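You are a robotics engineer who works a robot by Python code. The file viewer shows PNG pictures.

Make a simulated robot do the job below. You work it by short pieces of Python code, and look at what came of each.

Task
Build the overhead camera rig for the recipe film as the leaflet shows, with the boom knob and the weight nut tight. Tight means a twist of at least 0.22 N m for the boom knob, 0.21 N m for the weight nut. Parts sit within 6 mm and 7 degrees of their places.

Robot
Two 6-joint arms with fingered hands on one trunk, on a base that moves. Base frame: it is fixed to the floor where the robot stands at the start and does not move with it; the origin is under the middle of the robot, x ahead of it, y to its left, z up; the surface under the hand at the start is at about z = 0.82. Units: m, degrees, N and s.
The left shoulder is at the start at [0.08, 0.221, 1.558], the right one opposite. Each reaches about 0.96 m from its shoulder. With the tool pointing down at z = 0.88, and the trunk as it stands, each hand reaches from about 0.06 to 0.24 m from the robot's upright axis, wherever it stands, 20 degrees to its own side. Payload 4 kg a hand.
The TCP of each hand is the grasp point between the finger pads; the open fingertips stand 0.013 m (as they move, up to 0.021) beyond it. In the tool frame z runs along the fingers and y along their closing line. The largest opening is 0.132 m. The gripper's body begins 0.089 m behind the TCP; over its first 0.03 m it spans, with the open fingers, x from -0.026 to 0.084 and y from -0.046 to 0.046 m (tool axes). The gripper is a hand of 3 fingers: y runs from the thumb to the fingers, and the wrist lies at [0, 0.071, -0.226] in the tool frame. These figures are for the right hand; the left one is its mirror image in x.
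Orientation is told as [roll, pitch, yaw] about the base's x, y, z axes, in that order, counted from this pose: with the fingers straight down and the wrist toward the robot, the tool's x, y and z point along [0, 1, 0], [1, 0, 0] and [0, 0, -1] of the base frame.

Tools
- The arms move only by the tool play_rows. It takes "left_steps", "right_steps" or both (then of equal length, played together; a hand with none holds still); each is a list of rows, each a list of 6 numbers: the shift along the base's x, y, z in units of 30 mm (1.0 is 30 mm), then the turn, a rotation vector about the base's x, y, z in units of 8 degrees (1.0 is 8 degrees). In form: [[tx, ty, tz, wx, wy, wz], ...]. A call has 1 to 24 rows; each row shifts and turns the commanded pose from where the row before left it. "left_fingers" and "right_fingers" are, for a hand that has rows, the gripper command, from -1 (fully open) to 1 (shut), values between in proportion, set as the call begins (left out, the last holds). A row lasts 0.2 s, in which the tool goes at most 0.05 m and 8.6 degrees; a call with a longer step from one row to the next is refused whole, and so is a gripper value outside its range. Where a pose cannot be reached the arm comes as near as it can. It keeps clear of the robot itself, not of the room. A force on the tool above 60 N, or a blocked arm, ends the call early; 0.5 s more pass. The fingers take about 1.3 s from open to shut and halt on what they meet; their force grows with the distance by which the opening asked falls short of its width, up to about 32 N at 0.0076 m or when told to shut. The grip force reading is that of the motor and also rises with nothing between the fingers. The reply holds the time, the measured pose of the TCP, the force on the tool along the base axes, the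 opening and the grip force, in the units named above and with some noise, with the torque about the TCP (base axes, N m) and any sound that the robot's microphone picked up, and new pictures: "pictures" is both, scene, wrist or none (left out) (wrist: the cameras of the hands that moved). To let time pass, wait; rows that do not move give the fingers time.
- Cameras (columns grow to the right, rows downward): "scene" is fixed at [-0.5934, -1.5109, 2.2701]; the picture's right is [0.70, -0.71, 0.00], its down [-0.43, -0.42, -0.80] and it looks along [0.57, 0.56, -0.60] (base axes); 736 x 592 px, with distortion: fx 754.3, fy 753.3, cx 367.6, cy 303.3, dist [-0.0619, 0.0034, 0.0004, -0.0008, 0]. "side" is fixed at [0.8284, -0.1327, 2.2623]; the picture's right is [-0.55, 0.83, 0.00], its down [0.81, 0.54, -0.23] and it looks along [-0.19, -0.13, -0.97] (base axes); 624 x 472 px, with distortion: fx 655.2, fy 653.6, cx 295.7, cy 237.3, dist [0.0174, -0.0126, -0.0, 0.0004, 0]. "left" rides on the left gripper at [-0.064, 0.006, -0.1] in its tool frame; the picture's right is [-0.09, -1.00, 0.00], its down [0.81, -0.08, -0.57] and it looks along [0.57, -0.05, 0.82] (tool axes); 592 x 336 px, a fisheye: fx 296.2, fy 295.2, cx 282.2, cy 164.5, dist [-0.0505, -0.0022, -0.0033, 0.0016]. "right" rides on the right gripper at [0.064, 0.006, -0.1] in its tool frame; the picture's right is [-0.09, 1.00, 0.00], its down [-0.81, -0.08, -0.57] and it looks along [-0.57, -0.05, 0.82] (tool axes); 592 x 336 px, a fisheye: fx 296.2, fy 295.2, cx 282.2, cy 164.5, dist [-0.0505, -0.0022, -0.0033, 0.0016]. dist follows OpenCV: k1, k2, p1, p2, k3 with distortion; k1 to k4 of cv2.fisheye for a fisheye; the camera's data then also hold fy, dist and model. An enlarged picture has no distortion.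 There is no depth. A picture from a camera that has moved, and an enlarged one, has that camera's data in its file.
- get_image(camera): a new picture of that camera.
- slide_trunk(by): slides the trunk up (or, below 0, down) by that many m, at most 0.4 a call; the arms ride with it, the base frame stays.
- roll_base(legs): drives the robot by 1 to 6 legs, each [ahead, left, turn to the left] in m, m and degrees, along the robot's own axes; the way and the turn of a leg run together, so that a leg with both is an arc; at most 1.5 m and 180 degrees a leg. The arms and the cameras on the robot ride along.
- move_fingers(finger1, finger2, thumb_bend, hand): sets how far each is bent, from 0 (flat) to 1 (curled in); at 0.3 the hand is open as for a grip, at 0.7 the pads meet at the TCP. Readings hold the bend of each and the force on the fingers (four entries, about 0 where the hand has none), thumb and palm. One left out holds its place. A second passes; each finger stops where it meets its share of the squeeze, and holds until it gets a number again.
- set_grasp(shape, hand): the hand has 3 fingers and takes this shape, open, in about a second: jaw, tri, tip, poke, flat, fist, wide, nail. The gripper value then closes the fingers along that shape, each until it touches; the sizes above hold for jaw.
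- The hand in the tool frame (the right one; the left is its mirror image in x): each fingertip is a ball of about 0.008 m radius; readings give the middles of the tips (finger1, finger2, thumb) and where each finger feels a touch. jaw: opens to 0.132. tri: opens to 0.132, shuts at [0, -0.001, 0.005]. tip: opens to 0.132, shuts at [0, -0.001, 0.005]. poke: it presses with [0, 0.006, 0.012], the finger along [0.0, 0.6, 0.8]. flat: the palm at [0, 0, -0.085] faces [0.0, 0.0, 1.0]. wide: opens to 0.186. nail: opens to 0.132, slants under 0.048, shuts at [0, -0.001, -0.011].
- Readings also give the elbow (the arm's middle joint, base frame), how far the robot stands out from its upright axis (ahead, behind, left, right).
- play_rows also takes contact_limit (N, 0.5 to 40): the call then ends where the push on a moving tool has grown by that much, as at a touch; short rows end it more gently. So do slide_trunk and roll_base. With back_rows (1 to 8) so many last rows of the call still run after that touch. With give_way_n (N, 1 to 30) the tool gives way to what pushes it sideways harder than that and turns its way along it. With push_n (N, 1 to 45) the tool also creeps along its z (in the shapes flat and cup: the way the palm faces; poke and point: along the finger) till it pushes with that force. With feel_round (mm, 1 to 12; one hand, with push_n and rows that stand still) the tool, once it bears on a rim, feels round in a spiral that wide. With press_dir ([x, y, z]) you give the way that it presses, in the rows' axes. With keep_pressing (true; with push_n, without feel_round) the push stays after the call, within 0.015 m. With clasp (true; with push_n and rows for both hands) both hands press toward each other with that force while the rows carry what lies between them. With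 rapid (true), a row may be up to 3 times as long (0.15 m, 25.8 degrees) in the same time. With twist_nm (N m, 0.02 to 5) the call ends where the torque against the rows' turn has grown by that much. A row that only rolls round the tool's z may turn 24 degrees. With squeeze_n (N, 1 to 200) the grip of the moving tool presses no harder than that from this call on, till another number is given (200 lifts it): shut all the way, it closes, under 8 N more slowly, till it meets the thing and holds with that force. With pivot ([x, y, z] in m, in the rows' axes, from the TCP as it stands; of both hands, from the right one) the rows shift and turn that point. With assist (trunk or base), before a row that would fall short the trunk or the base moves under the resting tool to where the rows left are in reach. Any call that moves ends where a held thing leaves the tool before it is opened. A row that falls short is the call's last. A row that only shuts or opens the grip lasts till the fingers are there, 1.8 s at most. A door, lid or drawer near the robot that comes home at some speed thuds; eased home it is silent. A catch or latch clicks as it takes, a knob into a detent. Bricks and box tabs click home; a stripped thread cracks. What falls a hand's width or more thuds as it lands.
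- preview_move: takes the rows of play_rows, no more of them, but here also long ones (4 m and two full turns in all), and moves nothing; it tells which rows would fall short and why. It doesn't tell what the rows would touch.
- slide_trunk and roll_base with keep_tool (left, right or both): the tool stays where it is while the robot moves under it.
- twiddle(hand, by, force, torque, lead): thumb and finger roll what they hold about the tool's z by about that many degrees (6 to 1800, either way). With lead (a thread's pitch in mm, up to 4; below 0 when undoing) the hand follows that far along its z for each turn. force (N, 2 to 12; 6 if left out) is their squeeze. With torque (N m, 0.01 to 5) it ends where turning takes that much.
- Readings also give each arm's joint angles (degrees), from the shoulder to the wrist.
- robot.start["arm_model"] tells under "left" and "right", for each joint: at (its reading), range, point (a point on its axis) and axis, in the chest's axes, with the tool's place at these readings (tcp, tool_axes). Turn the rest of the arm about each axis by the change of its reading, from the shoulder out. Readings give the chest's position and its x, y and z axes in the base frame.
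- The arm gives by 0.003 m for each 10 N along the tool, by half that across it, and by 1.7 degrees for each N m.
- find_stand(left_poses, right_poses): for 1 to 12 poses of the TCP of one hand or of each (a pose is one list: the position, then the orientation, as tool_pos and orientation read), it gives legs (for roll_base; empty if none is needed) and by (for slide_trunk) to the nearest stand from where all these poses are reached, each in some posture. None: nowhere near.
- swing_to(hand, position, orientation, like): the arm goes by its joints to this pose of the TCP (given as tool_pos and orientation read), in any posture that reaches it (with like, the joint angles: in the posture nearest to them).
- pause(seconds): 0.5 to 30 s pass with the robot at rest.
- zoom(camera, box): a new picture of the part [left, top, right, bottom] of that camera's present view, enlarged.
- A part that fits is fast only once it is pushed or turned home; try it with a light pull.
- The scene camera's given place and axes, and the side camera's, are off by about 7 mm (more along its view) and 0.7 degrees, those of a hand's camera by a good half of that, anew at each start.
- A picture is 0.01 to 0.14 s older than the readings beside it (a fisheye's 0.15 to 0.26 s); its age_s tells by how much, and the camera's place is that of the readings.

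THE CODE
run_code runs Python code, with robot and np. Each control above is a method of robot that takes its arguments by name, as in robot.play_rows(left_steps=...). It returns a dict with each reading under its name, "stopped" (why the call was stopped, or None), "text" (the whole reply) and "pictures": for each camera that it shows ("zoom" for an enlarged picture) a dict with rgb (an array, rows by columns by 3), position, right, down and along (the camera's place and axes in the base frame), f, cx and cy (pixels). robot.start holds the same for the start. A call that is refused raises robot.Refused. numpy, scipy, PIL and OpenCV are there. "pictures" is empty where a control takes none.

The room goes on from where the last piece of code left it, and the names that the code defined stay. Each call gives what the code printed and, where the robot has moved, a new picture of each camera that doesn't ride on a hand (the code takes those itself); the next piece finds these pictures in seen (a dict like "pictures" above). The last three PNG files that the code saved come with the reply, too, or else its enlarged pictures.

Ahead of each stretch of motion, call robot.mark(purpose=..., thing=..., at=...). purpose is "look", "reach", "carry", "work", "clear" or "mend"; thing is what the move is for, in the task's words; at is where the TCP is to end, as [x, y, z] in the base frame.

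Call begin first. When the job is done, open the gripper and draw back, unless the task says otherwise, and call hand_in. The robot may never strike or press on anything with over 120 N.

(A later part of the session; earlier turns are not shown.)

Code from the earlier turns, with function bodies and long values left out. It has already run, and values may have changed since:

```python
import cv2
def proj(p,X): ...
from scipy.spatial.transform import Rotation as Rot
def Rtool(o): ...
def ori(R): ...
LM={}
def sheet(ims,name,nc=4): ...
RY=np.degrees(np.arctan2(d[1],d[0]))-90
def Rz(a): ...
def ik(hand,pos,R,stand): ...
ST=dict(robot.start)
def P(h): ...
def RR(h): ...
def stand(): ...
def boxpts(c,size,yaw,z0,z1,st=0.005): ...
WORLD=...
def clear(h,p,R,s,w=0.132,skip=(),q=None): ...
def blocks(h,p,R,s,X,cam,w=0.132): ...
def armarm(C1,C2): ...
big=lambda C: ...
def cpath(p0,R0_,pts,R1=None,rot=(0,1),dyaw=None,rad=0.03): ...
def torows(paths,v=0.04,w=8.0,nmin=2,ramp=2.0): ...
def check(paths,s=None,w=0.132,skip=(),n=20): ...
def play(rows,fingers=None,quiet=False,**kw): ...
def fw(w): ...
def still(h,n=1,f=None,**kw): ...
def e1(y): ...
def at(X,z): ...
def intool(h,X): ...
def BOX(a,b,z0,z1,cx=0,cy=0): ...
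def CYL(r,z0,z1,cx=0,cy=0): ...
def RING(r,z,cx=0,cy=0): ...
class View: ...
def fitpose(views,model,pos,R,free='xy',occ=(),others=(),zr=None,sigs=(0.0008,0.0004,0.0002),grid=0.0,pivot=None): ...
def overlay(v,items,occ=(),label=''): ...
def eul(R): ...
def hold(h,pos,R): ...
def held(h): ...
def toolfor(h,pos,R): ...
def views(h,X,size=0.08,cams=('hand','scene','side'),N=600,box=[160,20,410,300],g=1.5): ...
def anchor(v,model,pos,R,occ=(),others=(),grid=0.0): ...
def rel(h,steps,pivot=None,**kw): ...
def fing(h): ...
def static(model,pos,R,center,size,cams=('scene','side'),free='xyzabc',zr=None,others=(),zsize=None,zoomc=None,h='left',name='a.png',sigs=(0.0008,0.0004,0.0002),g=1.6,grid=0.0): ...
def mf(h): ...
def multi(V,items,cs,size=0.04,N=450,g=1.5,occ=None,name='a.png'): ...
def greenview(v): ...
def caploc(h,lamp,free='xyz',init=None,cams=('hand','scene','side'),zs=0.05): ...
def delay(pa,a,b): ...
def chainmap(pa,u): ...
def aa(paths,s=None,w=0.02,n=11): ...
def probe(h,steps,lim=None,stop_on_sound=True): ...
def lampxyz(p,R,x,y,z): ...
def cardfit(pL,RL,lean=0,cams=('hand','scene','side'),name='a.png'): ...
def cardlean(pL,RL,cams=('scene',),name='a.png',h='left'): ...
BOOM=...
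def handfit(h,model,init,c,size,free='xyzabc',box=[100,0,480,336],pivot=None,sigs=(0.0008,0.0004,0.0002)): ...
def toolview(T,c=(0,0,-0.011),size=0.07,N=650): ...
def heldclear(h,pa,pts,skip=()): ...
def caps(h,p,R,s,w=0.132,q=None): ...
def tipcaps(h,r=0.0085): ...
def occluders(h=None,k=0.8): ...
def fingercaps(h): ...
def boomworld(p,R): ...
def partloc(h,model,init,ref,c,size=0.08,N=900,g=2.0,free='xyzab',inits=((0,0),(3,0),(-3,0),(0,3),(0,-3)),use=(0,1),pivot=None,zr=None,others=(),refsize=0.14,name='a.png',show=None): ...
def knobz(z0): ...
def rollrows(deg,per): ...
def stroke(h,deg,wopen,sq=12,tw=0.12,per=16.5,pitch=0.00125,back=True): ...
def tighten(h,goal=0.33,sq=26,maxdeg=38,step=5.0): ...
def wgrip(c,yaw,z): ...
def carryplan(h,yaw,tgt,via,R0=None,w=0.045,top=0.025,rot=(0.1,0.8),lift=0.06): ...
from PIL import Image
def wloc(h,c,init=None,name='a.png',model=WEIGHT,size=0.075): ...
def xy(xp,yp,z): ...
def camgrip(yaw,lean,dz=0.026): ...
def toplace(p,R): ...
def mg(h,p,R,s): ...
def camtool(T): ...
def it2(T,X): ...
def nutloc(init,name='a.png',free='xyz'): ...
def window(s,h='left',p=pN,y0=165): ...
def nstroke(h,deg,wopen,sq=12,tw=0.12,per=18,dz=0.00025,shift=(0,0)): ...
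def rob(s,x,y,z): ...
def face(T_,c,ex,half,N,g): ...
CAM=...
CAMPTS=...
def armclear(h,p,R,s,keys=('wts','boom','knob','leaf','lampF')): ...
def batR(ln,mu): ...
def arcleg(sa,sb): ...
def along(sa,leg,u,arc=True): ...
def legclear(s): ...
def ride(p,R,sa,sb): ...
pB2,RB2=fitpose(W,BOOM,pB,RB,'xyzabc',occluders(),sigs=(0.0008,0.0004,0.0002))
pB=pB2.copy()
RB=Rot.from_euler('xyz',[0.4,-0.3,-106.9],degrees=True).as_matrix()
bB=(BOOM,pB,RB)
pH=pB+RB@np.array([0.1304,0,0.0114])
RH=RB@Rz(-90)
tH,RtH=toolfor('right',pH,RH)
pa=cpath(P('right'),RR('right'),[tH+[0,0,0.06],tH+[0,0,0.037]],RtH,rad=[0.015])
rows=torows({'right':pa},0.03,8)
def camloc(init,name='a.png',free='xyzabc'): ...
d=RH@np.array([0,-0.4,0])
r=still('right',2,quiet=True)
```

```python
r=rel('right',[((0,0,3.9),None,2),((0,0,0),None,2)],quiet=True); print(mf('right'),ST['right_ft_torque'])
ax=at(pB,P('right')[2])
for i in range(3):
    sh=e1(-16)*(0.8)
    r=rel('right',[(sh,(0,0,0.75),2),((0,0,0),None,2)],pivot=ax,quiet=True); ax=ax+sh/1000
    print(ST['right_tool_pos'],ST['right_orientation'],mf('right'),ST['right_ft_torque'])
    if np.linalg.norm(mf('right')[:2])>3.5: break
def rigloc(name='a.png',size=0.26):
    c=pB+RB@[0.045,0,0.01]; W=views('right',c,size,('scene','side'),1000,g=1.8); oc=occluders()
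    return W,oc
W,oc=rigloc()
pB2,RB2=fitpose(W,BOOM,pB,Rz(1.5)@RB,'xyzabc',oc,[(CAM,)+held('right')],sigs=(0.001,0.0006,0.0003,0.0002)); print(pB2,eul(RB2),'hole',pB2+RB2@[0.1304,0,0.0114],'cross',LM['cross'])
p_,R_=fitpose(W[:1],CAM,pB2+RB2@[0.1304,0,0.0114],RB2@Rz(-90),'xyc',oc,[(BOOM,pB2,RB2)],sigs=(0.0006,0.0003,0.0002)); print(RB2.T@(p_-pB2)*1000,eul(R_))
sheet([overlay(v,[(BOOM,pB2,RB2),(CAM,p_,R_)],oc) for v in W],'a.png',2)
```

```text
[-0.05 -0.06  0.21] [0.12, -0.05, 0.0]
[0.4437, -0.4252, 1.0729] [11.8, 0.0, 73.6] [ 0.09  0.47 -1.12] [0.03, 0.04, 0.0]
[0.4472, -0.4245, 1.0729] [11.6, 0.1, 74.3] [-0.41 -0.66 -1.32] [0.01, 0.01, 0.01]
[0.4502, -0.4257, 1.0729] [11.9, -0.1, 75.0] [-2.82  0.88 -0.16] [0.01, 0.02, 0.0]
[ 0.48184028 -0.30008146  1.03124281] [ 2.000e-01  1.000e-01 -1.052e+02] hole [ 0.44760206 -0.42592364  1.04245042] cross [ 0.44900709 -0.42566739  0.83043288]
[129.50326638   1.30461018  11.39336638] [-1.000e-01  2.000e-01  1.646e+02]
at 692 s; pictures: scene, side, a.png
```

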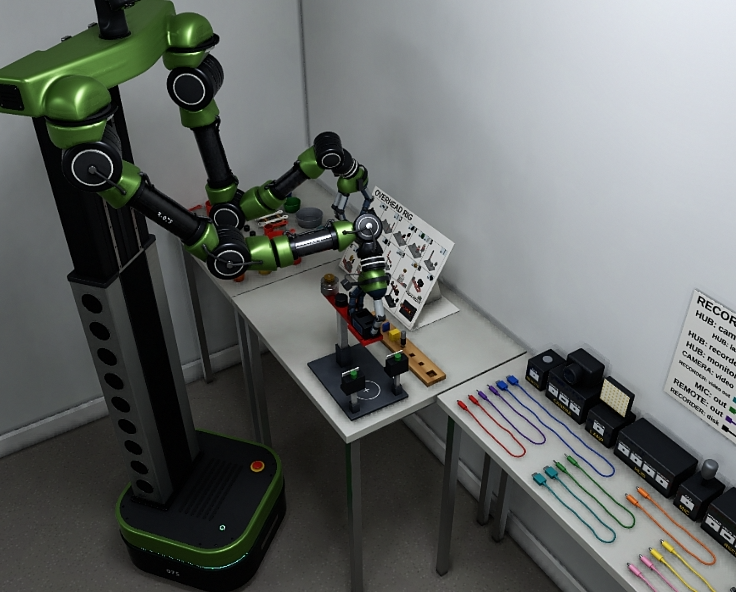

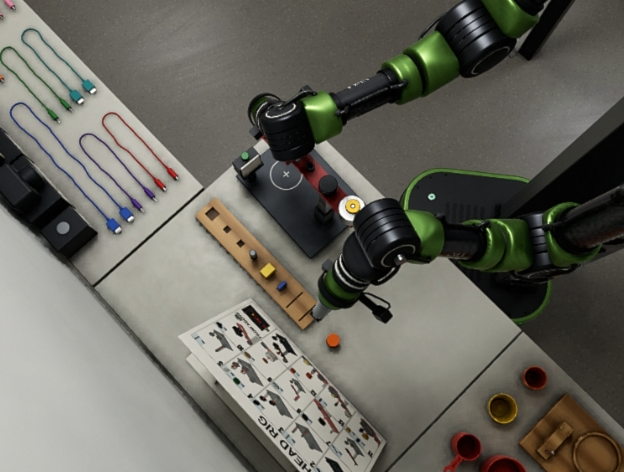

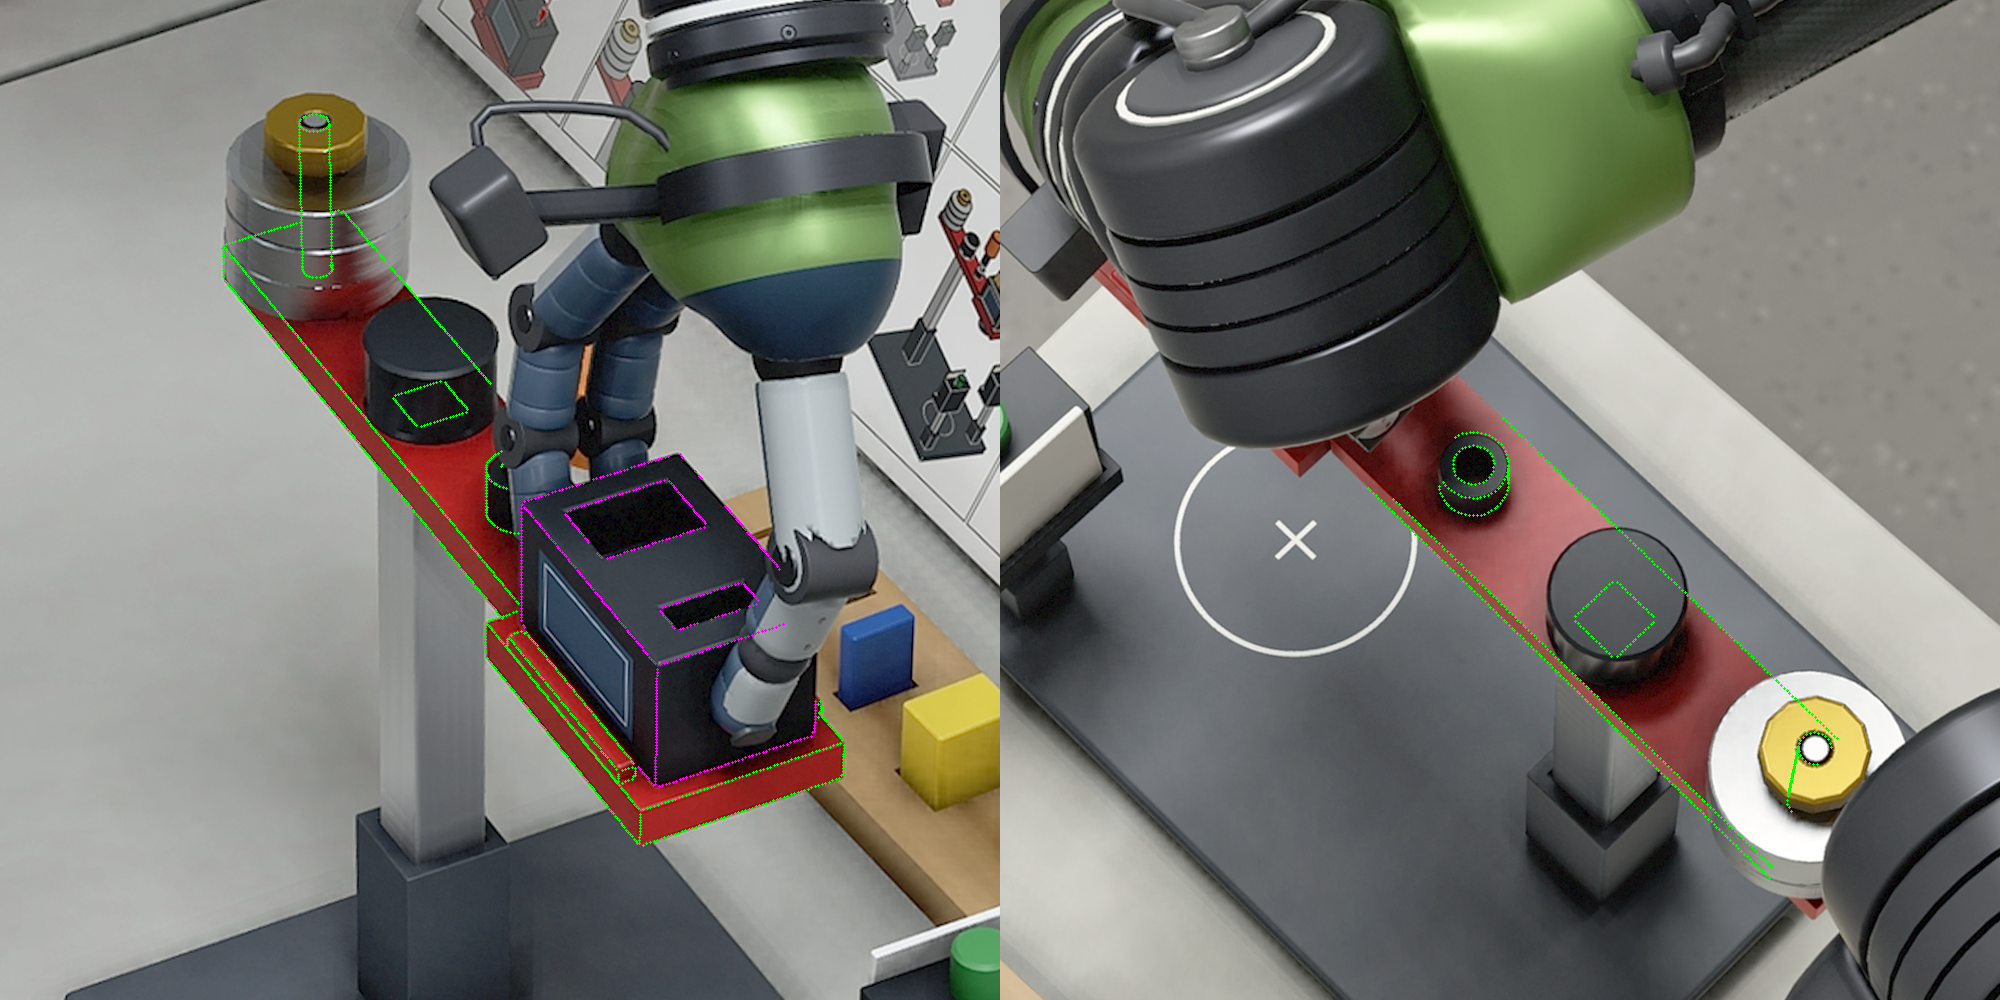

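```python
pB=pB2.copy(); RB=RB2.copy(); bB=(BOOM,pB,RB); boomworld(pB,RB); pCam,RCam=p_.copy(),R_.copy()
WORLD['cam']=boxpts(pCam[:2],(0.045,0.073),164.6,1.043,1.082,0.004)
BAT=[BOX(0.028,0.020,-0.026,0)]; BLU=[BOX(0.022,0.008,-0.024,0)]; MIC=[CYL(0.008,-0.048,-0.003),RING(0.0055,0),CYL(0.005,-0.056,-0.05)]; FOAM=[CYL(0.014,-0.028,-0.0015),RING(0.0128,0)]
ims=[]; PART={}
for nm,M,p0,fr in(('bat',BAT,LM['yel'],'xyzc'),('blue',BLU,np.array([0.669,-0.287,0.857]),'xyzc'),('mic',MIC,LM['mic'],'xyz'),('foam',FOAM,LM['orange'],'xyz')):
    p,R,im=static(M,p0,Rz(RY),p0-[0,0,0.015],0.08,free=fr,name=None,grid=0.003,g=1.4); PART[nm]=(p,R); ims+=[cv2.resize(x,(490,490)) for x in im]
sheet(ims,'a.png',4)
```

```text
static [ 0.6601 -0.3292  0.8585] [  0.    0.  -12.9]
static [ 0.6697 -0.2853  0.8585] [ 0.   0.  -5.4]
static [ 0.6511 -0.373   0.8895] [  0.    0.  -12.2]
static [ 0.7052 -0.1277  0.8459] [  0.    0.  -12.2]
at 692 s; pictures: a.png
```

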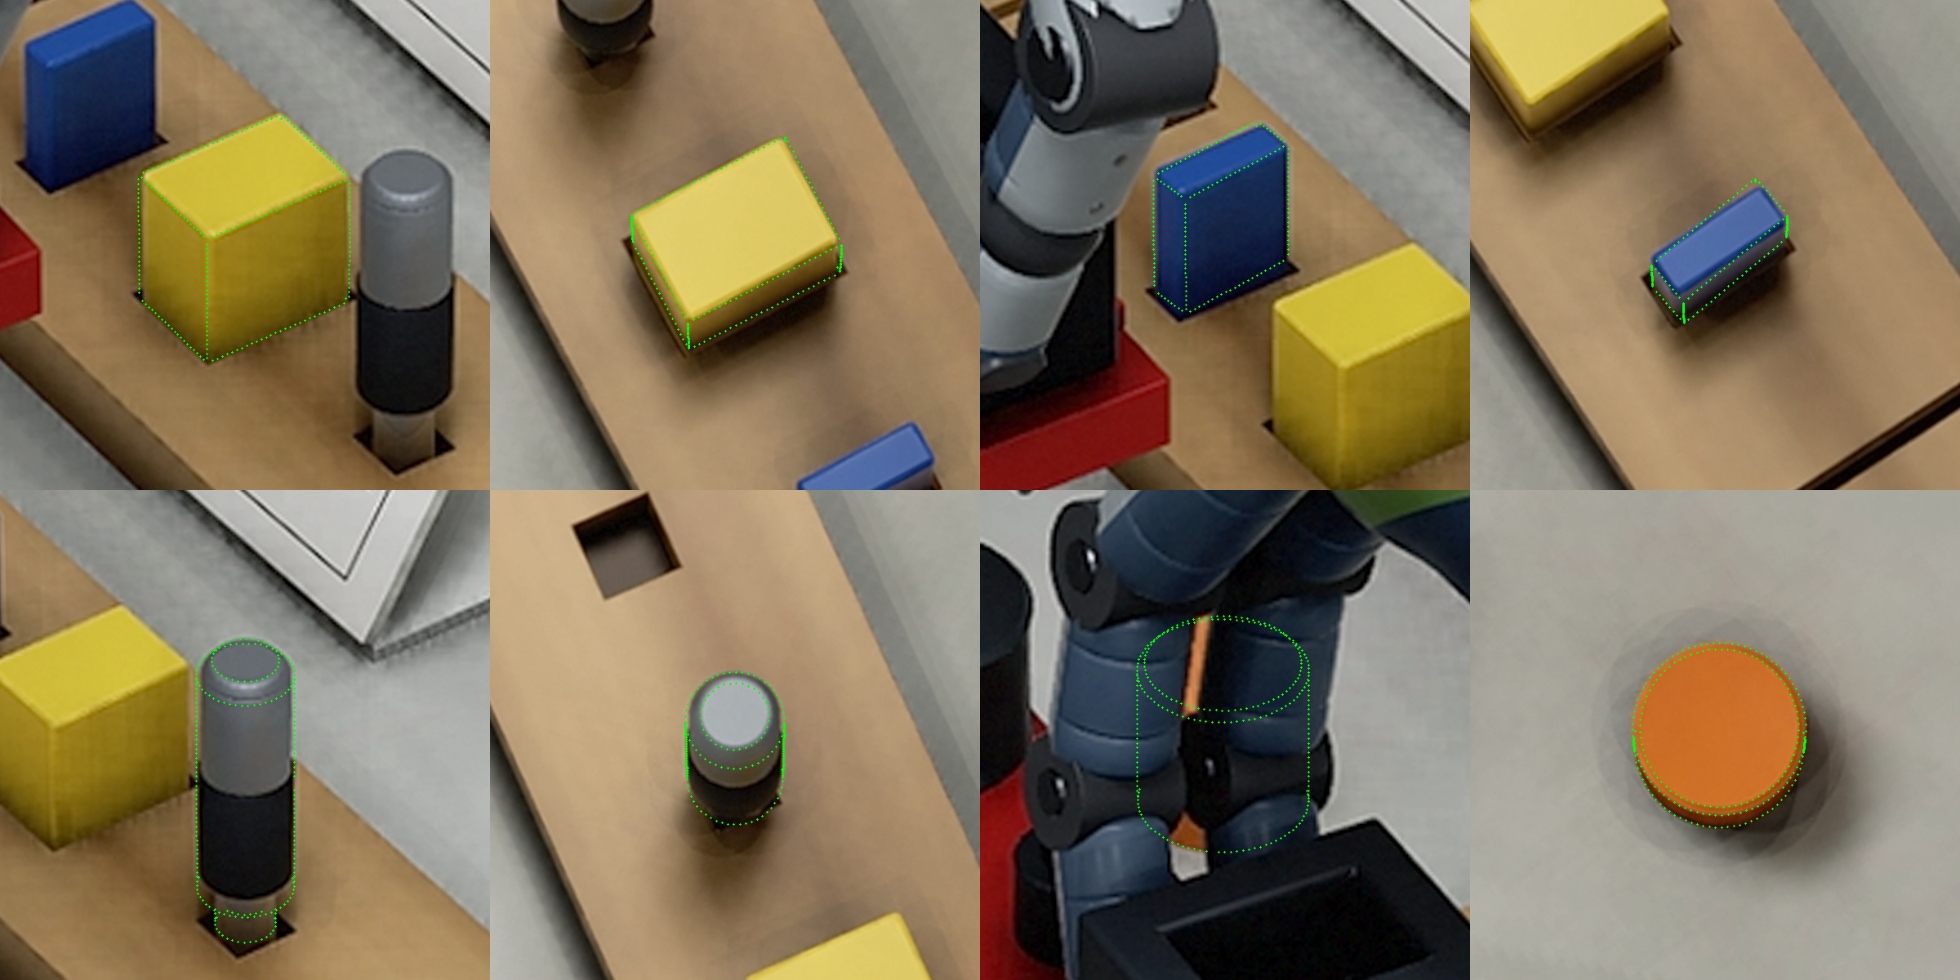

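```python
s=stand(); BLU=[BOX(0.022,0.007,-0.024,0)]
pbat=PART['bat'][0]; Rb=batR(10,5.5); Rb=Rz(-0.4)@Rb
gB=pbat-[0,0,0.0068]-Rb@np.array([0,0.0003,0.0045])
print('bat',armclear('left',gB,Rb,s,('wts','boom','knob','leaf','cam')),mg('left',gB,Rb,s)[0],clear('left',gB,Rb,s,0.038,skip=('yel',)))
slotB=pCam+RCam@[0,-0.0174,0.039]; slotU=pCam+RCam@[0,0.0217,0.039]; sock=pB+RB@[0.052,0,0.0254]
Lp=[(slotB+[0,0,0.04],Rz(-3)@Rb),(slotU+[0,0,0.04],Rtool([0,0,75])),(sock+[0,0,0.07],Rtool([0,0,75]))]
LC=[big(caps('left',p,R,s,0.03)) for p,R in Lp]
res=[]
for x in np.arange(0.1,0.45,0.04):
  for y in np.arange(-0.7,-0.25,0.04):
    for z in(1.05,1.10,1.15):
      for yw in(50,73,95):
        p=np.array([x,y,z]); R=Rz(yw-75)@RR('right'); q,m,D=ik('right',p,R,s)
        if q is None or m<6 or D>0.70: continue
        b=min(blocks('right',p,R,s,X,c,0.08)[0] for X in(slotB,slotU+[0,0,0.02],sock+[0,0,0.05]) for c in('scene',))
        if b<0.03: continue
        a=min(armarm(big(caps('right',p,R,s,0.08)),L) for L in LC)
        if a<0.07: continue
        cl=clear('right',p,R,s,0.08)
        if cl[0]>0.05: res.append((round(np.linalg.norm(p-P('right')),3),np.round(p,2).tolist(),yw,b,round(a,3),cl,round(m)))
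for r_ in sorted(res)[:10]: print(r_)
```

```text
bat (0.021, 'fore', 'wts') 21.242441992325666 (0.008, 'tip', 'rack')
(np.float64(0.271), [0.18, -0.42, 1.05], 95, 0.127, np.float64(0.088), (0.17, 'tip', 'lampN'), 23)
(np.float64(0.272), [0.18, -0.42, 1.1], 95, 0.115, np.float64(0.075), (0.198, 'tip', 'lampN'), 18)
(np.float64(0.273), [0.18, -0.46, 1.05], 73, 0.066, np.float64(0.071), (0.157, 'tip', 'lampN'), 26)
(np.float64(0.273), [0.18, -0.46, 1.05], 95, 0.098, np.float64(0.09), (0.173, 'tip', 'lampN'), 19)
(np.float64(0.274), [0.18, -0.46, 1.1], 95, 0.094, np.float64(0.077), (0.2, 'tip', 'lampN'), 15)
(np.float64(0.275), [0.18, -0.38, 1.05], 95, 0.146, np.float64(0.09), (0.174, 'tip', 'lampN'), 27)
(np.float64(0.275), [0.18, -0.38, 1.1], 95, 0.139, np.float64(0.081), (0.201, 'tip', 'lampN'), 22)
(np.float64(0.281), [0.18, -0.5, 1.05], 73, 0.038, np.float64(0.085), (0.151, 'tip', 'lampN'), 29)
(np.float64(0.281), [0.18, -0.5, 1.05], 95, 0.07, np.float64(0.098), (0.167, 'tip', 'lampN'), 17)
(np.float64(0.281), [0.18, -0.42, 1.15], 95, 0.109, np.float64(0.074), (0.233, 'tip', 'lampN'), 14)
at 692 s; pictures: none, as the robot has not moved
```

```python
restR=np.array([0.17,-0.45,1.11]); RrestR=Rtool([0,0,85])
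paR=cpath(P('right'),RR('right'),[P('right')+[0,0,0.06],np.array([0.33,-0.44,1.14]),restR],RrestR,rot=(0.2,1),rad=[0.02,0.08])
paL=cpath(P('left'),RR('left'),[gB+[0.01,0.02,0.1],gB+[0,0,0.028]],Rb,rot=(0,0.8),rad=[0.06])
check({'left':paL,'right':paR},w=0.084); print([clear('left',*paL[i],s,0.038) for i in range(0,201,20)]); print([clear('right',*paR[i],s,0.084) for i in range(0,201,20)])
ok=min(clear('left',*paL[i],s,0.038)[0] for i in range(0,201,10))>0.012 and min(clear('right',*paR[i],s,0.084)[0] for i in range(0,201,10))>0.002
if ok:
    robot.mark(purpose='clear',thing='camera',at=restR.tolist())
    r=rel('right',[(-0.7*e1(-15),None,1)],quiet=True); r=still('right',2,f=fw(0.085),quiet=True); print(ST['right_grip_width'],ST['right_grip_force'])
    robot.mark(purpose='reach',thing='battery',at=gB.tolist())
    paR=cpath(P('right'),RR('right'),[P('right')+[0,0,0.06],np.array([0.33,-0.44,1.14]),restR],RrestR,rot=(0.2,1),rad=[0.02,0.08])
    rows=torows({'left':paL,'right':paR},0.033,8)
    r=play({h:np.vstack([rows[h],np.zeros((2,6))]) for h in rows},fingers={'left':fw(0.036)})
    V=views('left',pbat-[0,0,0.01],0.09,('hand',),1000,box=[120,0,480,336])
    p2,R2=fitpose(V,BAT,pbat,PART['bat'][1],'xyc',tipcaps('left',0.011),sigs=(0.0008,0.0004,0.0002),grid=0.003); print(p2,eul(R2),(p2-pbat)*1000, camtool(V[0].T)[0],P('left'))
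    Image.fromarray(overlay(V[0],[(BAT,p2,R2)],tipcaps('left'))).save('a.png')
```

```text
left clear (0.029, 'tip', 'yel', 200) margin 18.1 Dmax 0.658 zmin 0.884 maxjump 5.0 end [   4.   15.   60.  -25.  -48. -117.]
right clear (0.005, 'tip', 'cam', 0) margin 12.3 Dmax 0.661 zmin 1.073 maxjump 4.0 end [  -6.   -2.  120.  -23.  -85. -147.]
arm-arm 0.095
[(0.148, 'tip', 'wts'), (0.127, 'tip', 'wts'), (0.111, 'tip', 'wts'), (0.1, 'finger', 'wts'), (0.089, 'finger', 'wts'), (0.086, 'finger', 'wts'), (0.091, 'finger', 'wts'), (0.092, 'fore', 'wts'), (0.07, 'tip', 'mic'), (0.04, 'tip', 'mic'), (0.014, 'tip', 'yel')]
[(0.005, 'tip', 'cam'), (0.013, 'tip', 'cam'), (0.036, 'tip', 'cam'), (0.039, 'tip', 'cam'), (0.055, 'tip', 'cam'), (0.08, 'tip', 'cam'), (0.108, 'tip', 'cam'), (0.138, 'tip', 'cam'), (0.168, 'tip', 'cam'), (0.192, 'tip', 'lampN'), (0.21, 'tip', 'lampN')]
0.0836 0.1
t 697.3 stopped None
 left [0.6596, -0.3276, 0.8822] [10.0, -5.8, 167.6] F[0.0, 0.0, 1.4] T[-0.04, 0.0, 0.01] w 0.0355 g 0.1
 right [0.1673, -0.4498, 1.1115] [-0.5, 0.2, 85.2] F[-0.1, 0.2, 0.3] T[0.0, -0.01, 0.04] w 0.0836 g 0.1
 left_mean force: [0.09, -0.34, -0.11] | right_mean force: [-0.18, 0.36, 0.14] | left joints allow a turn about the tool's z of: [30.0, -80.0] | right joints allow a turn about the tool's z of: [50.0, -20.0]
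[ 0.6611013  -0.33169402  0.85850636] [  0.    0.  -12.3] [ 1.03016532 -2.48824003  0.        ] [ 0.65954387 -0.32840305  0.88097363] [ 0.6596 -0.3276  0.8822]
at 697 s; pictures: scene, side, a.png
```

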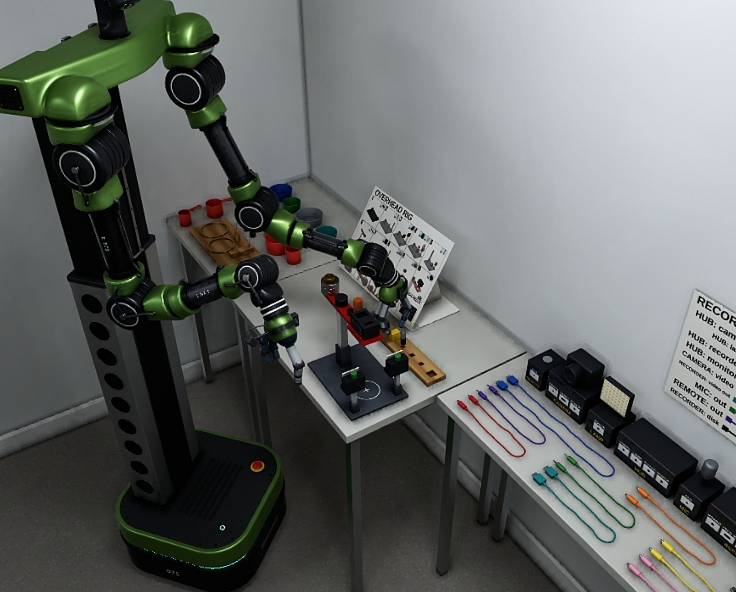

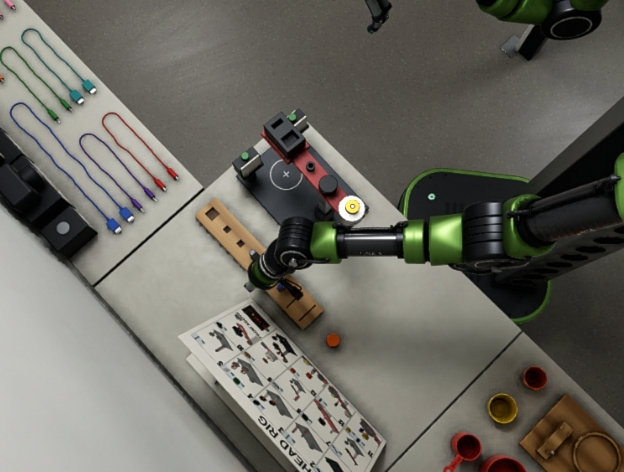

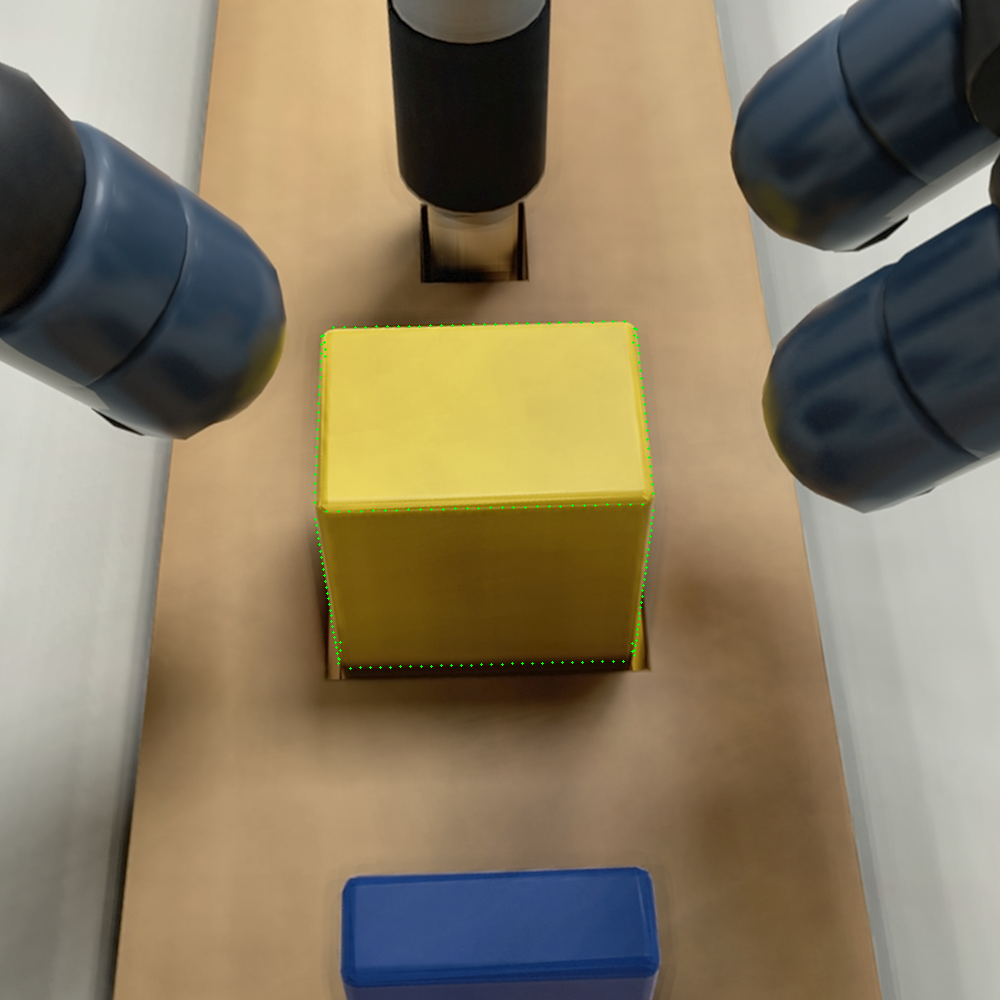

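```python
r=rel('left',[((1.4,-2.0,-10),None,2),((0,0,-15.8),None,3),((0,0,0),None,2)])
V=views('left',pbat-[0,0,0.01],0.09,('hand','scene'),1000,box=[120,0,480,336])
p2,R2=fitpose(V[:1],BAT,p2,R2,'xyzc',tipcaps('left',0.011),sigs=(0.0008,0.0004,0.0002),grid=0.003); pt,Rt=camtool(V[0].T); print(p2,eul(R2),pt,P('left'))
for t in ST['left_fingertips']: print('tip rel. battery top (hand view)',np.round(R2.T@(pt+Rt@np.array(t)-p2)*1000,1),' (readings vs fixed)',np.round(R2.T@(P('left')+RR('left')@np.array(t)-pbat)*1000,1))
im=V[1].p['rgb'].copy()
for t in ST['left_fingertips']:
    X=P('left')+RR('left')@np.array(t); uv=proj(V[1].p,X); cv2.circle(im,tuple(np.round(uv).astype(int).tolist()),int(0.008/0.09*1000),(0,255,0),1)
Image.fromarray(np.hstack([overlay(V[0],[(BAT,p2,R2)],tipcaps('left')),im])).save('a.png')
```

```text
t 698.8 stopped None
 left [0.6616, -0.3317, 0.858] [10.0, -5.8, 167.6] F[0.8, -0.6, 0.1] T[-0.01, -0.03, -0.02] w 0.0355 g 0.1
 left_mean force: [0.63, -0.18, -0.21] | right_mean force: [-0.48, -0.22, -0.24] | left joints allow a turn about the tool's z of: [30.0, -60.0]
[ 0.66164586 -0.33303809  0.85748414] [  0.    0.  -12.1] [ 0.66254387 -0.33080305  0.85767363] [ 0.6616 -0.3317  0.858 ]
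tip rel. battery top (hand view) [-26.2  14.1  -3.8]  (readings vs fixed) [-24.6   9.7  -4.5]
tip rel. battery top (hand view) [-25.2 -10.2  -0.9]  (readings vs fixed) [-23.6 -14.7  -1.6]
tip rel. battery top (hand view) [26.1  1.6 -5.8]  (readings vs fixed) [27.7 -2.9 -6.5]
at 699 s; pictures: scene, side, a.png
```

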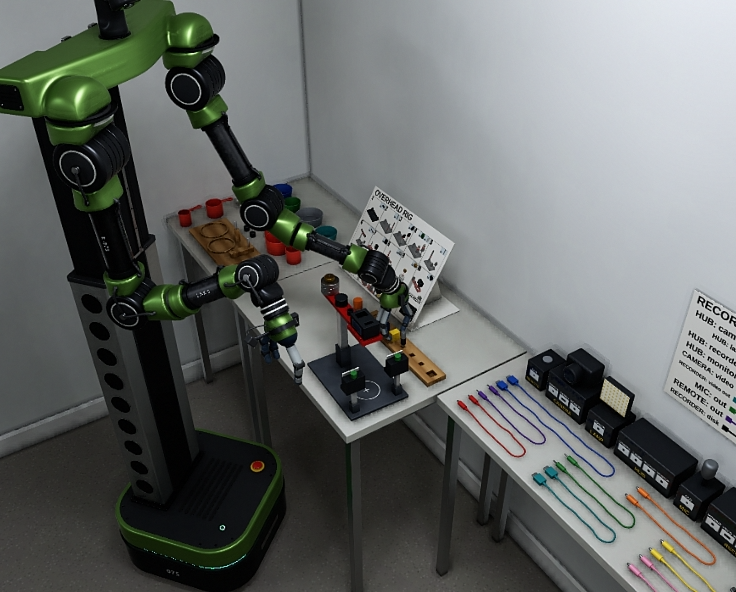

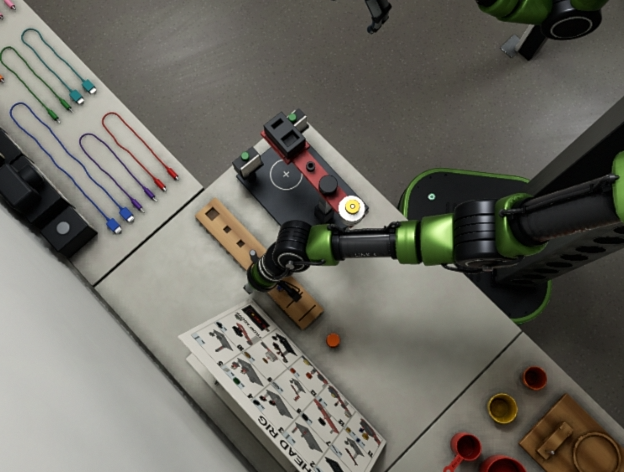

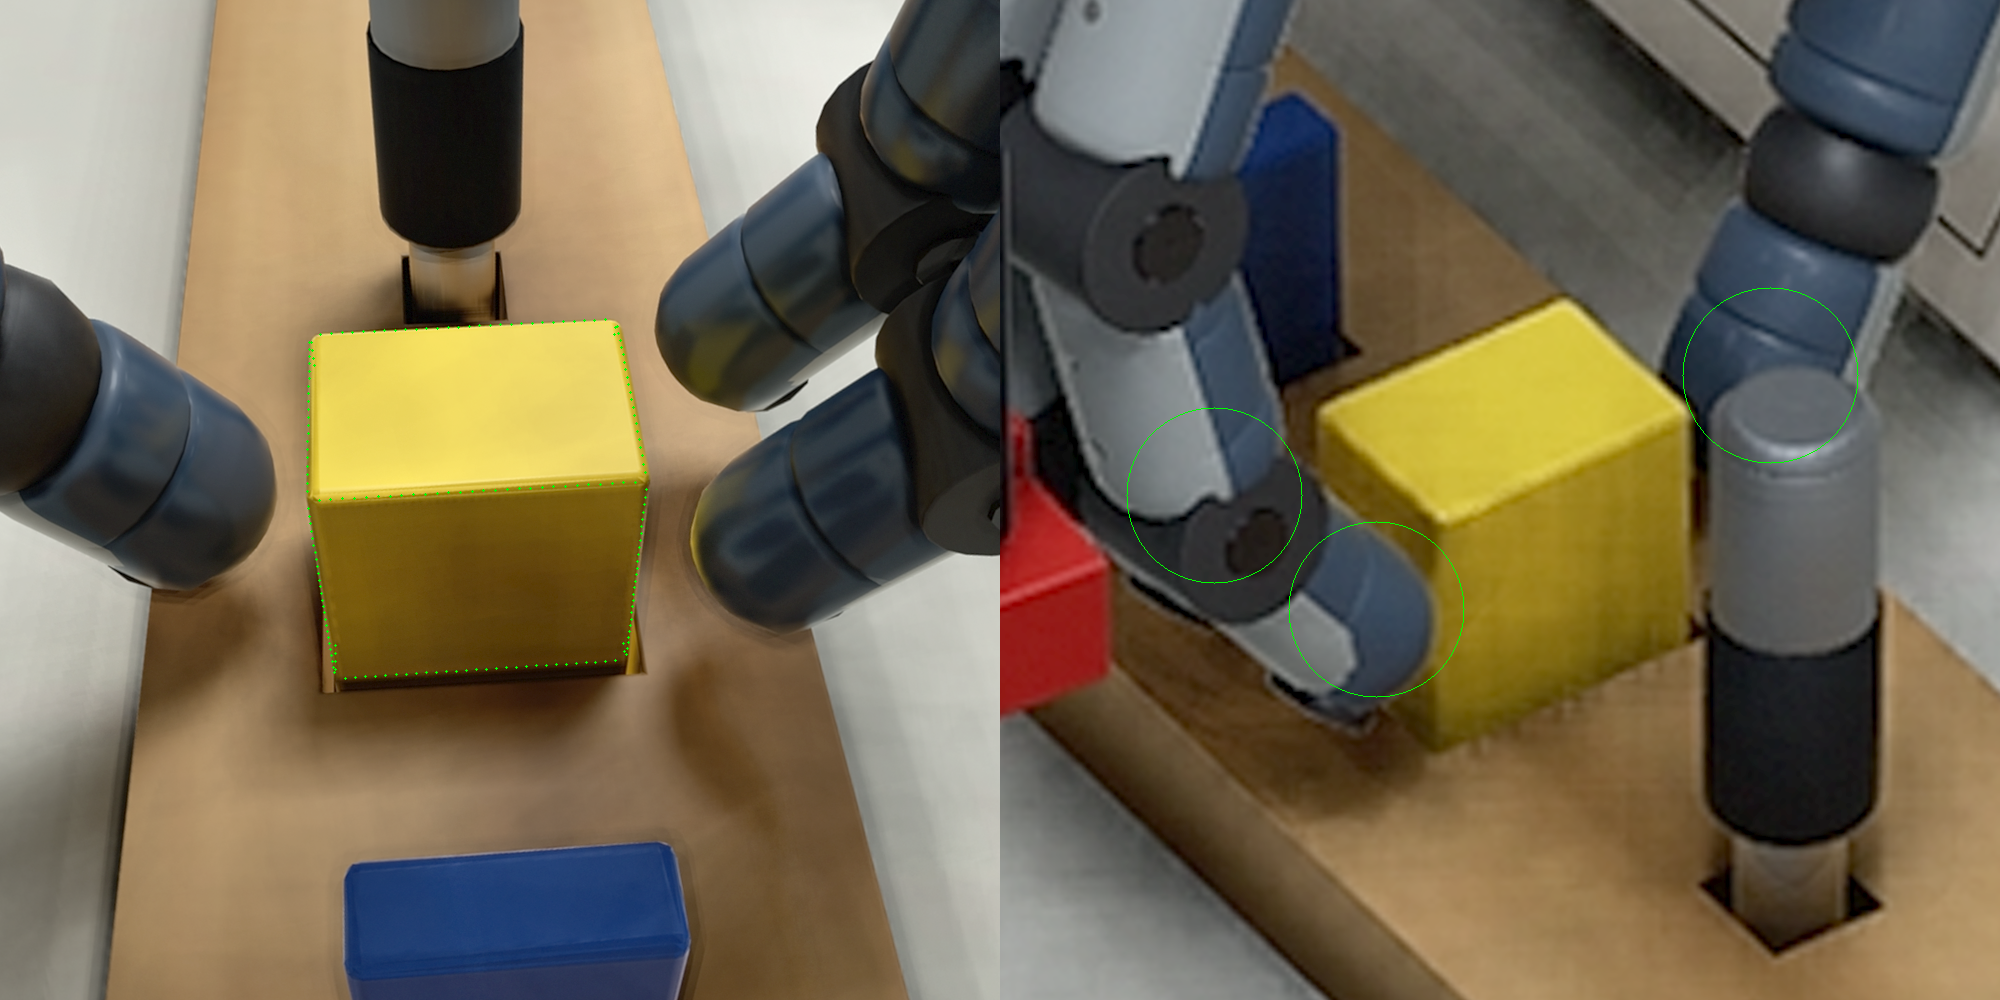

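```python
BAT=[BOX(0.0276,0.0194,-0.026,0)]
r=rel('left',[((-0.2,0,-2.3),None,1)],quiet=True)
r=still('left',1,f=1,squeeze_n=12); fing('left')
V=views('left',pbat-[0,0,0.01],0.09,('hand','scene'),1000,box=[120,0,480,336])
ps,Rs=fitpose(V[1:],BAT,pbat,R2,'xy',tipcaps('left',0.011),sigs=(0.0006,0.0003,0.0002)); print(ps)
anchor(V[0],BAT,ps,Rs,tipcaps('left',0.011),grid=0.003)
p2,R2=fitpose(V,BAT,ps,Rs,'xyzabc',tipcaps('left',0.011),sigs=(0.0005,0.0003,0.0002)); print(p2,eul(R2),intool('left',p2))
sheet([overlay(v,[(BAT,p2,R2)],tipcaps('left')) for v in V],'a.png',2); Tg=V[0].T
```

```text
t 701.4 stopped None
 left [0.6616, -0.3293, 0.8554] [10.0, -5.7, 167.5] F[0.7, 0.4, 0.8] T[0.02, -0.05, 0.01] w 0.0250 g 12.4
 left_mean force: [0.0, 0.02, -0.02] | left_touch: [[-0.0109, 0.0138, 0.0038], [0.0098, 0.0138, 0.0039], [-0.0002, -0.014, 0.004]] | right_mean force: [0.17, 0.16, -0.08] | left joints allow a turn about the tool's z of: [30.0, -60.0]
  tips [[-0.0118, 0.0188, 0.0043], [0.0115, 0.0195, 0.0049], [-0.0002, -0.0205, 0.0034]] forces [5.2, 5.8, 0.0, 0.1, 10.9, 0.1] bend [0.63, 0.63, 0.62]
[ 0.66154944 -0.32841686  0.85850636]
anchor [-1.12 -2.1   0.  ]
[ 0.66159433 -0.32840653  0.85854423] [  0.1   0.3 -11.8] [-0.32  0.51 -3.21]
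at 701 s; pictures: scene, side, a.png
```

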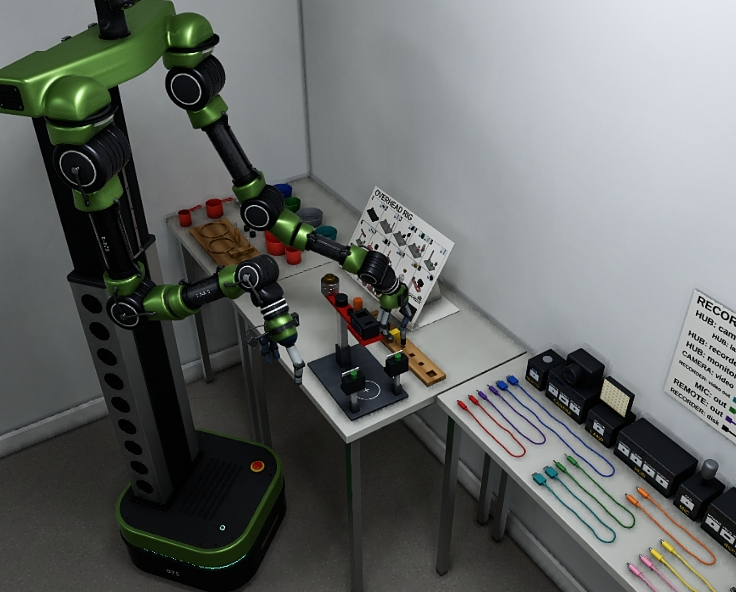

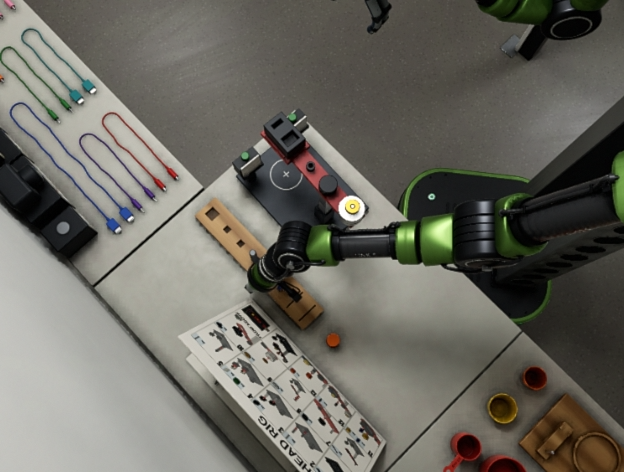

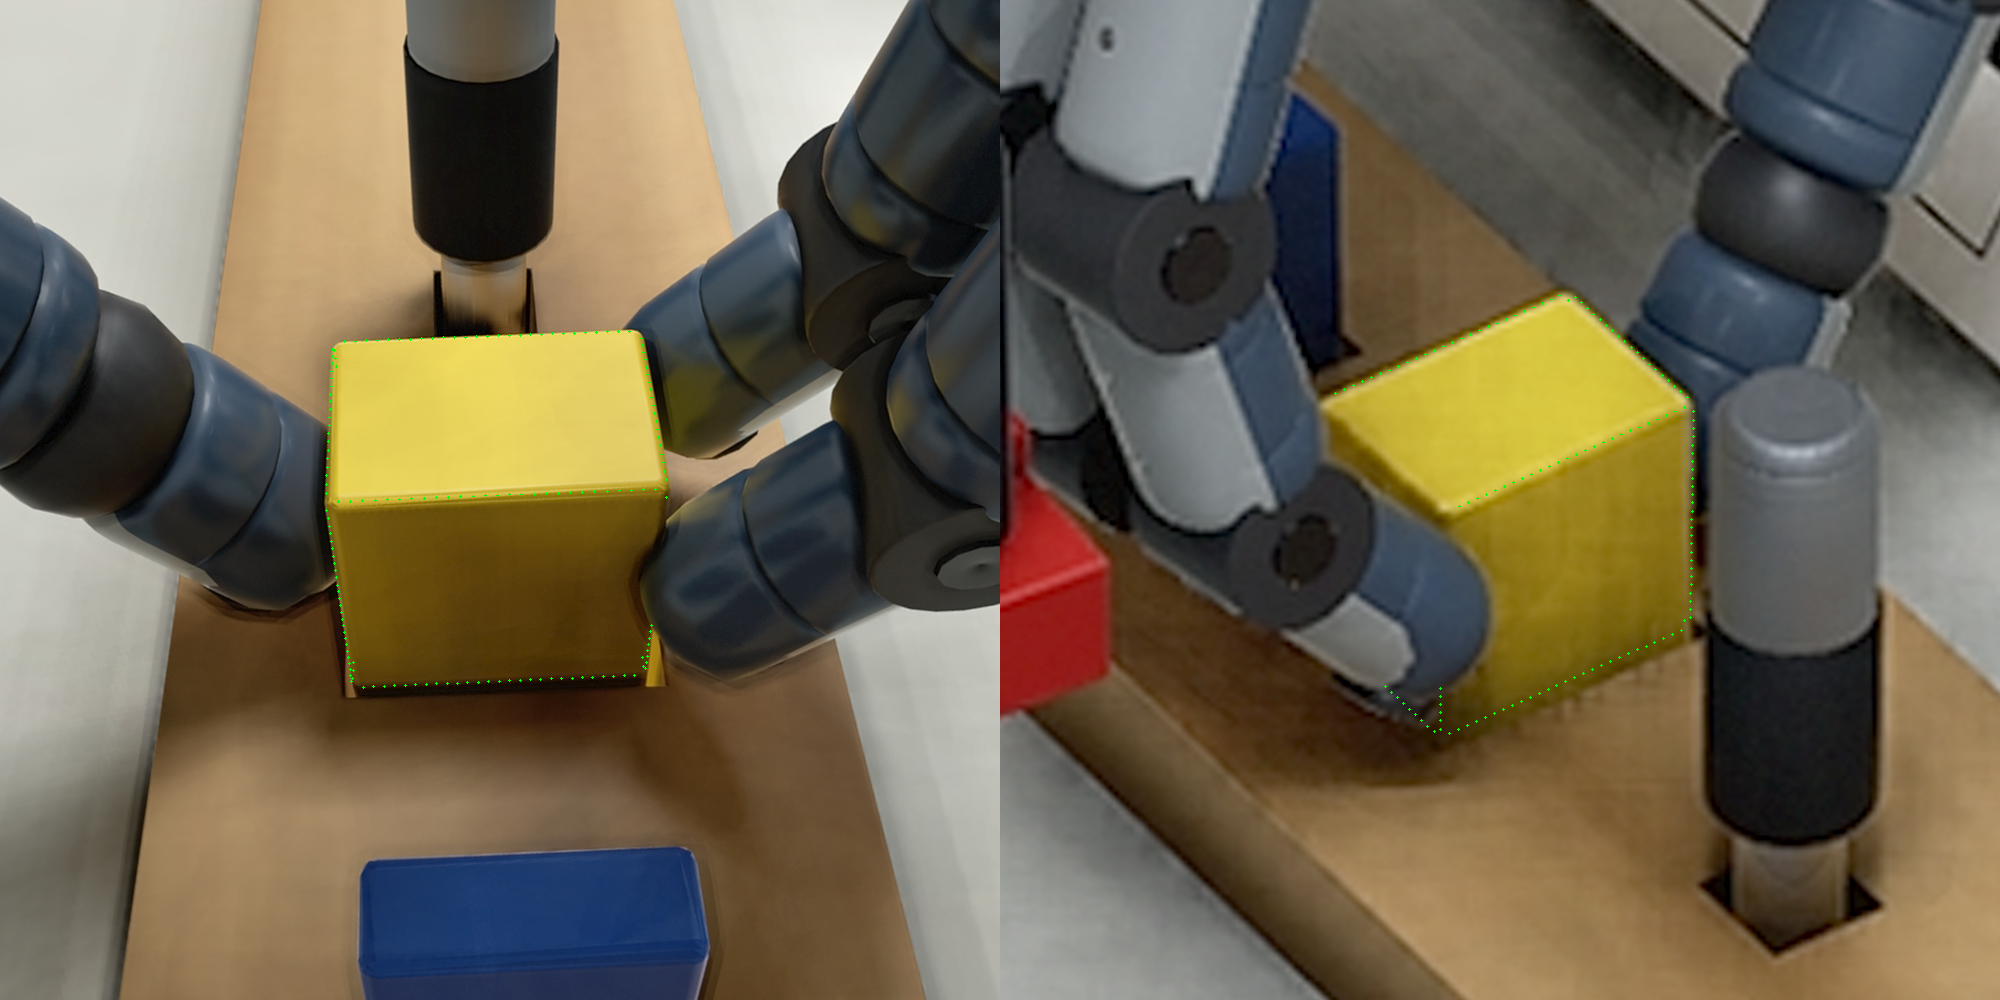

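```python
hold('left',np.array([0.6610,-0.3289,0.8585]),Rz(-12.0)); WORLD.pop('yel',None)
def rigfit(name='a.png',extra=(),cams=('scene','side'),h='left'):
    global pB,RB,bB,pCam,RCam,slotB,slotU,sock
    c=pB+RB@[0.075,0,0.02]; W=views(h,c,0.22,cams,1000,g=2.0); oc=occluders()
    pB,RB=fitpose(W,BOOM,pB,RB,'xyzbac',oc,[(CAM,pCam,RCam)]+list(extra),sigs=(0.0006,0.0003,0.0002)); bB=(BOOM,pB,RB)
    U=[View(w.T,pCam+[0,0,0.025],0.11,1000,2.2) for w in W]
    pCam,RCam=fitpose(U,CAM,pCam,Rz(eul(RCam)[2]-eul(RB)[2]+90)@RB@Rz(-90),'xyzc',oc,[bB]+list(extra),sigs=(0.0006,0.0003,0.0002))
    slotB=pCam+RCam@[0,-0.0174,0.039]; slotU=pCam+RCam@[0,0.0217,0.039]; sock=pB+RB@[0.052,0,0.0254]
    print('boom',np.round(pB,4),eul(RB),'cam',np.round(pCam,4),eul(RCam),'in boom',np.round(RB.T@(pCam-pB)*1000,1))
    sheet([overlay(v,[bB,(CAM,pCam,RCam)]+list(extra),oc) for v in U],name,2)
rigfit()
BATH=0.040; BATPTS=boxpts((0,0),(0.028,0.02),0,-BATH,0,0.01)
Rslot=RCam@Rz(180)
paL,tB=carryplan('left',0,slotB+[0,0,BATH+0.005],[np.array([0.60,-0.37,1.10]),np.array([0.51,-0.395,1.155])],R0=Rslot,w=0.03,top=0.02,lift=0.07)
print(tB,ori(paL[-1][1]),[x[0] for x in heldclear('left',paL,BATPTS)[::3]]); aa({'left':paL})
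```

```text
boom [ 0.4817 -0.2999  1.0316] [ 1.00e-01  1.00e-01 -1.06e+02] cam [ 0.4465 -0.4253  1.0433] [-1.000e-01  1.000e-01  1.638e+02] in boom [130.2   0.7  11.9]
[(0.008, 'tip', 'rack'), (0.019, 'tip', 'mic'), (0.021, 'tip', 'mic'), (0.034, 'tip', 'mic'), (0.047, 'tip', 'mic'), (0.063, 'tip', 'mic'), (0.076, 'for', 'wts'), (0.086, 'for', 'wts'), (0.081, 'fin', 'knob'), (0.078, 'fin', 'knob'), (0.079, 'fin', 'knob'), (0.079, 'tip', 'knob'), (0.076, 'tip', 'knob'), (0.067, 'tip', 'cam'), (0.059, 'tip', 'cam'), (0.054, 'tip', 'cam'), (0.055, 'tip', 'cam'), (0.056, 'tip', 'cam'), (0.054, 'tip', 'cam'), (0.046, 'tip', 'cam'), (0.026, 'tip', 'cam')]
left clear (0.008, 'tip', 'rack', 0) margin 19.0 Dmax 0.679 zmin 0.855 maxjump 7.0 end [ -23.   17.   99.  -29.  -94. -114.]
arm-arm 0.121
[ 0.451831   -0.4090785   1.12425871] [  9.9241473   -5.55633259 163.34088837] [(0.003, 'rack'), (0.013, 'rack'), (0.026, 'mic'), (0.024, 'mic'), (0.038, 'mic'), (0.059, 'mic'), (0.082, 'mic'), (0.107, 'mic'), (0.11, 'knob'), (0.1, 'knob'), (0.088, 'boom'), (0.076, 'boom'), (0.055, 'cam'), (0.038, 'cam'), (0.031, 'cam'), (0.03, 'cam'), (0.022, 'cam')]
aa [np.float64(0.321), np.float64(0.319), np.float64(0.316), np.float64(0.313), np.float64(0.308), np.float64(0.287), np.float64(0.261), np.float64(0.229), np.float64(0.192), np.float64(0.151), np.float64(0.121)]
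at 701 s; pictures: a.png
```

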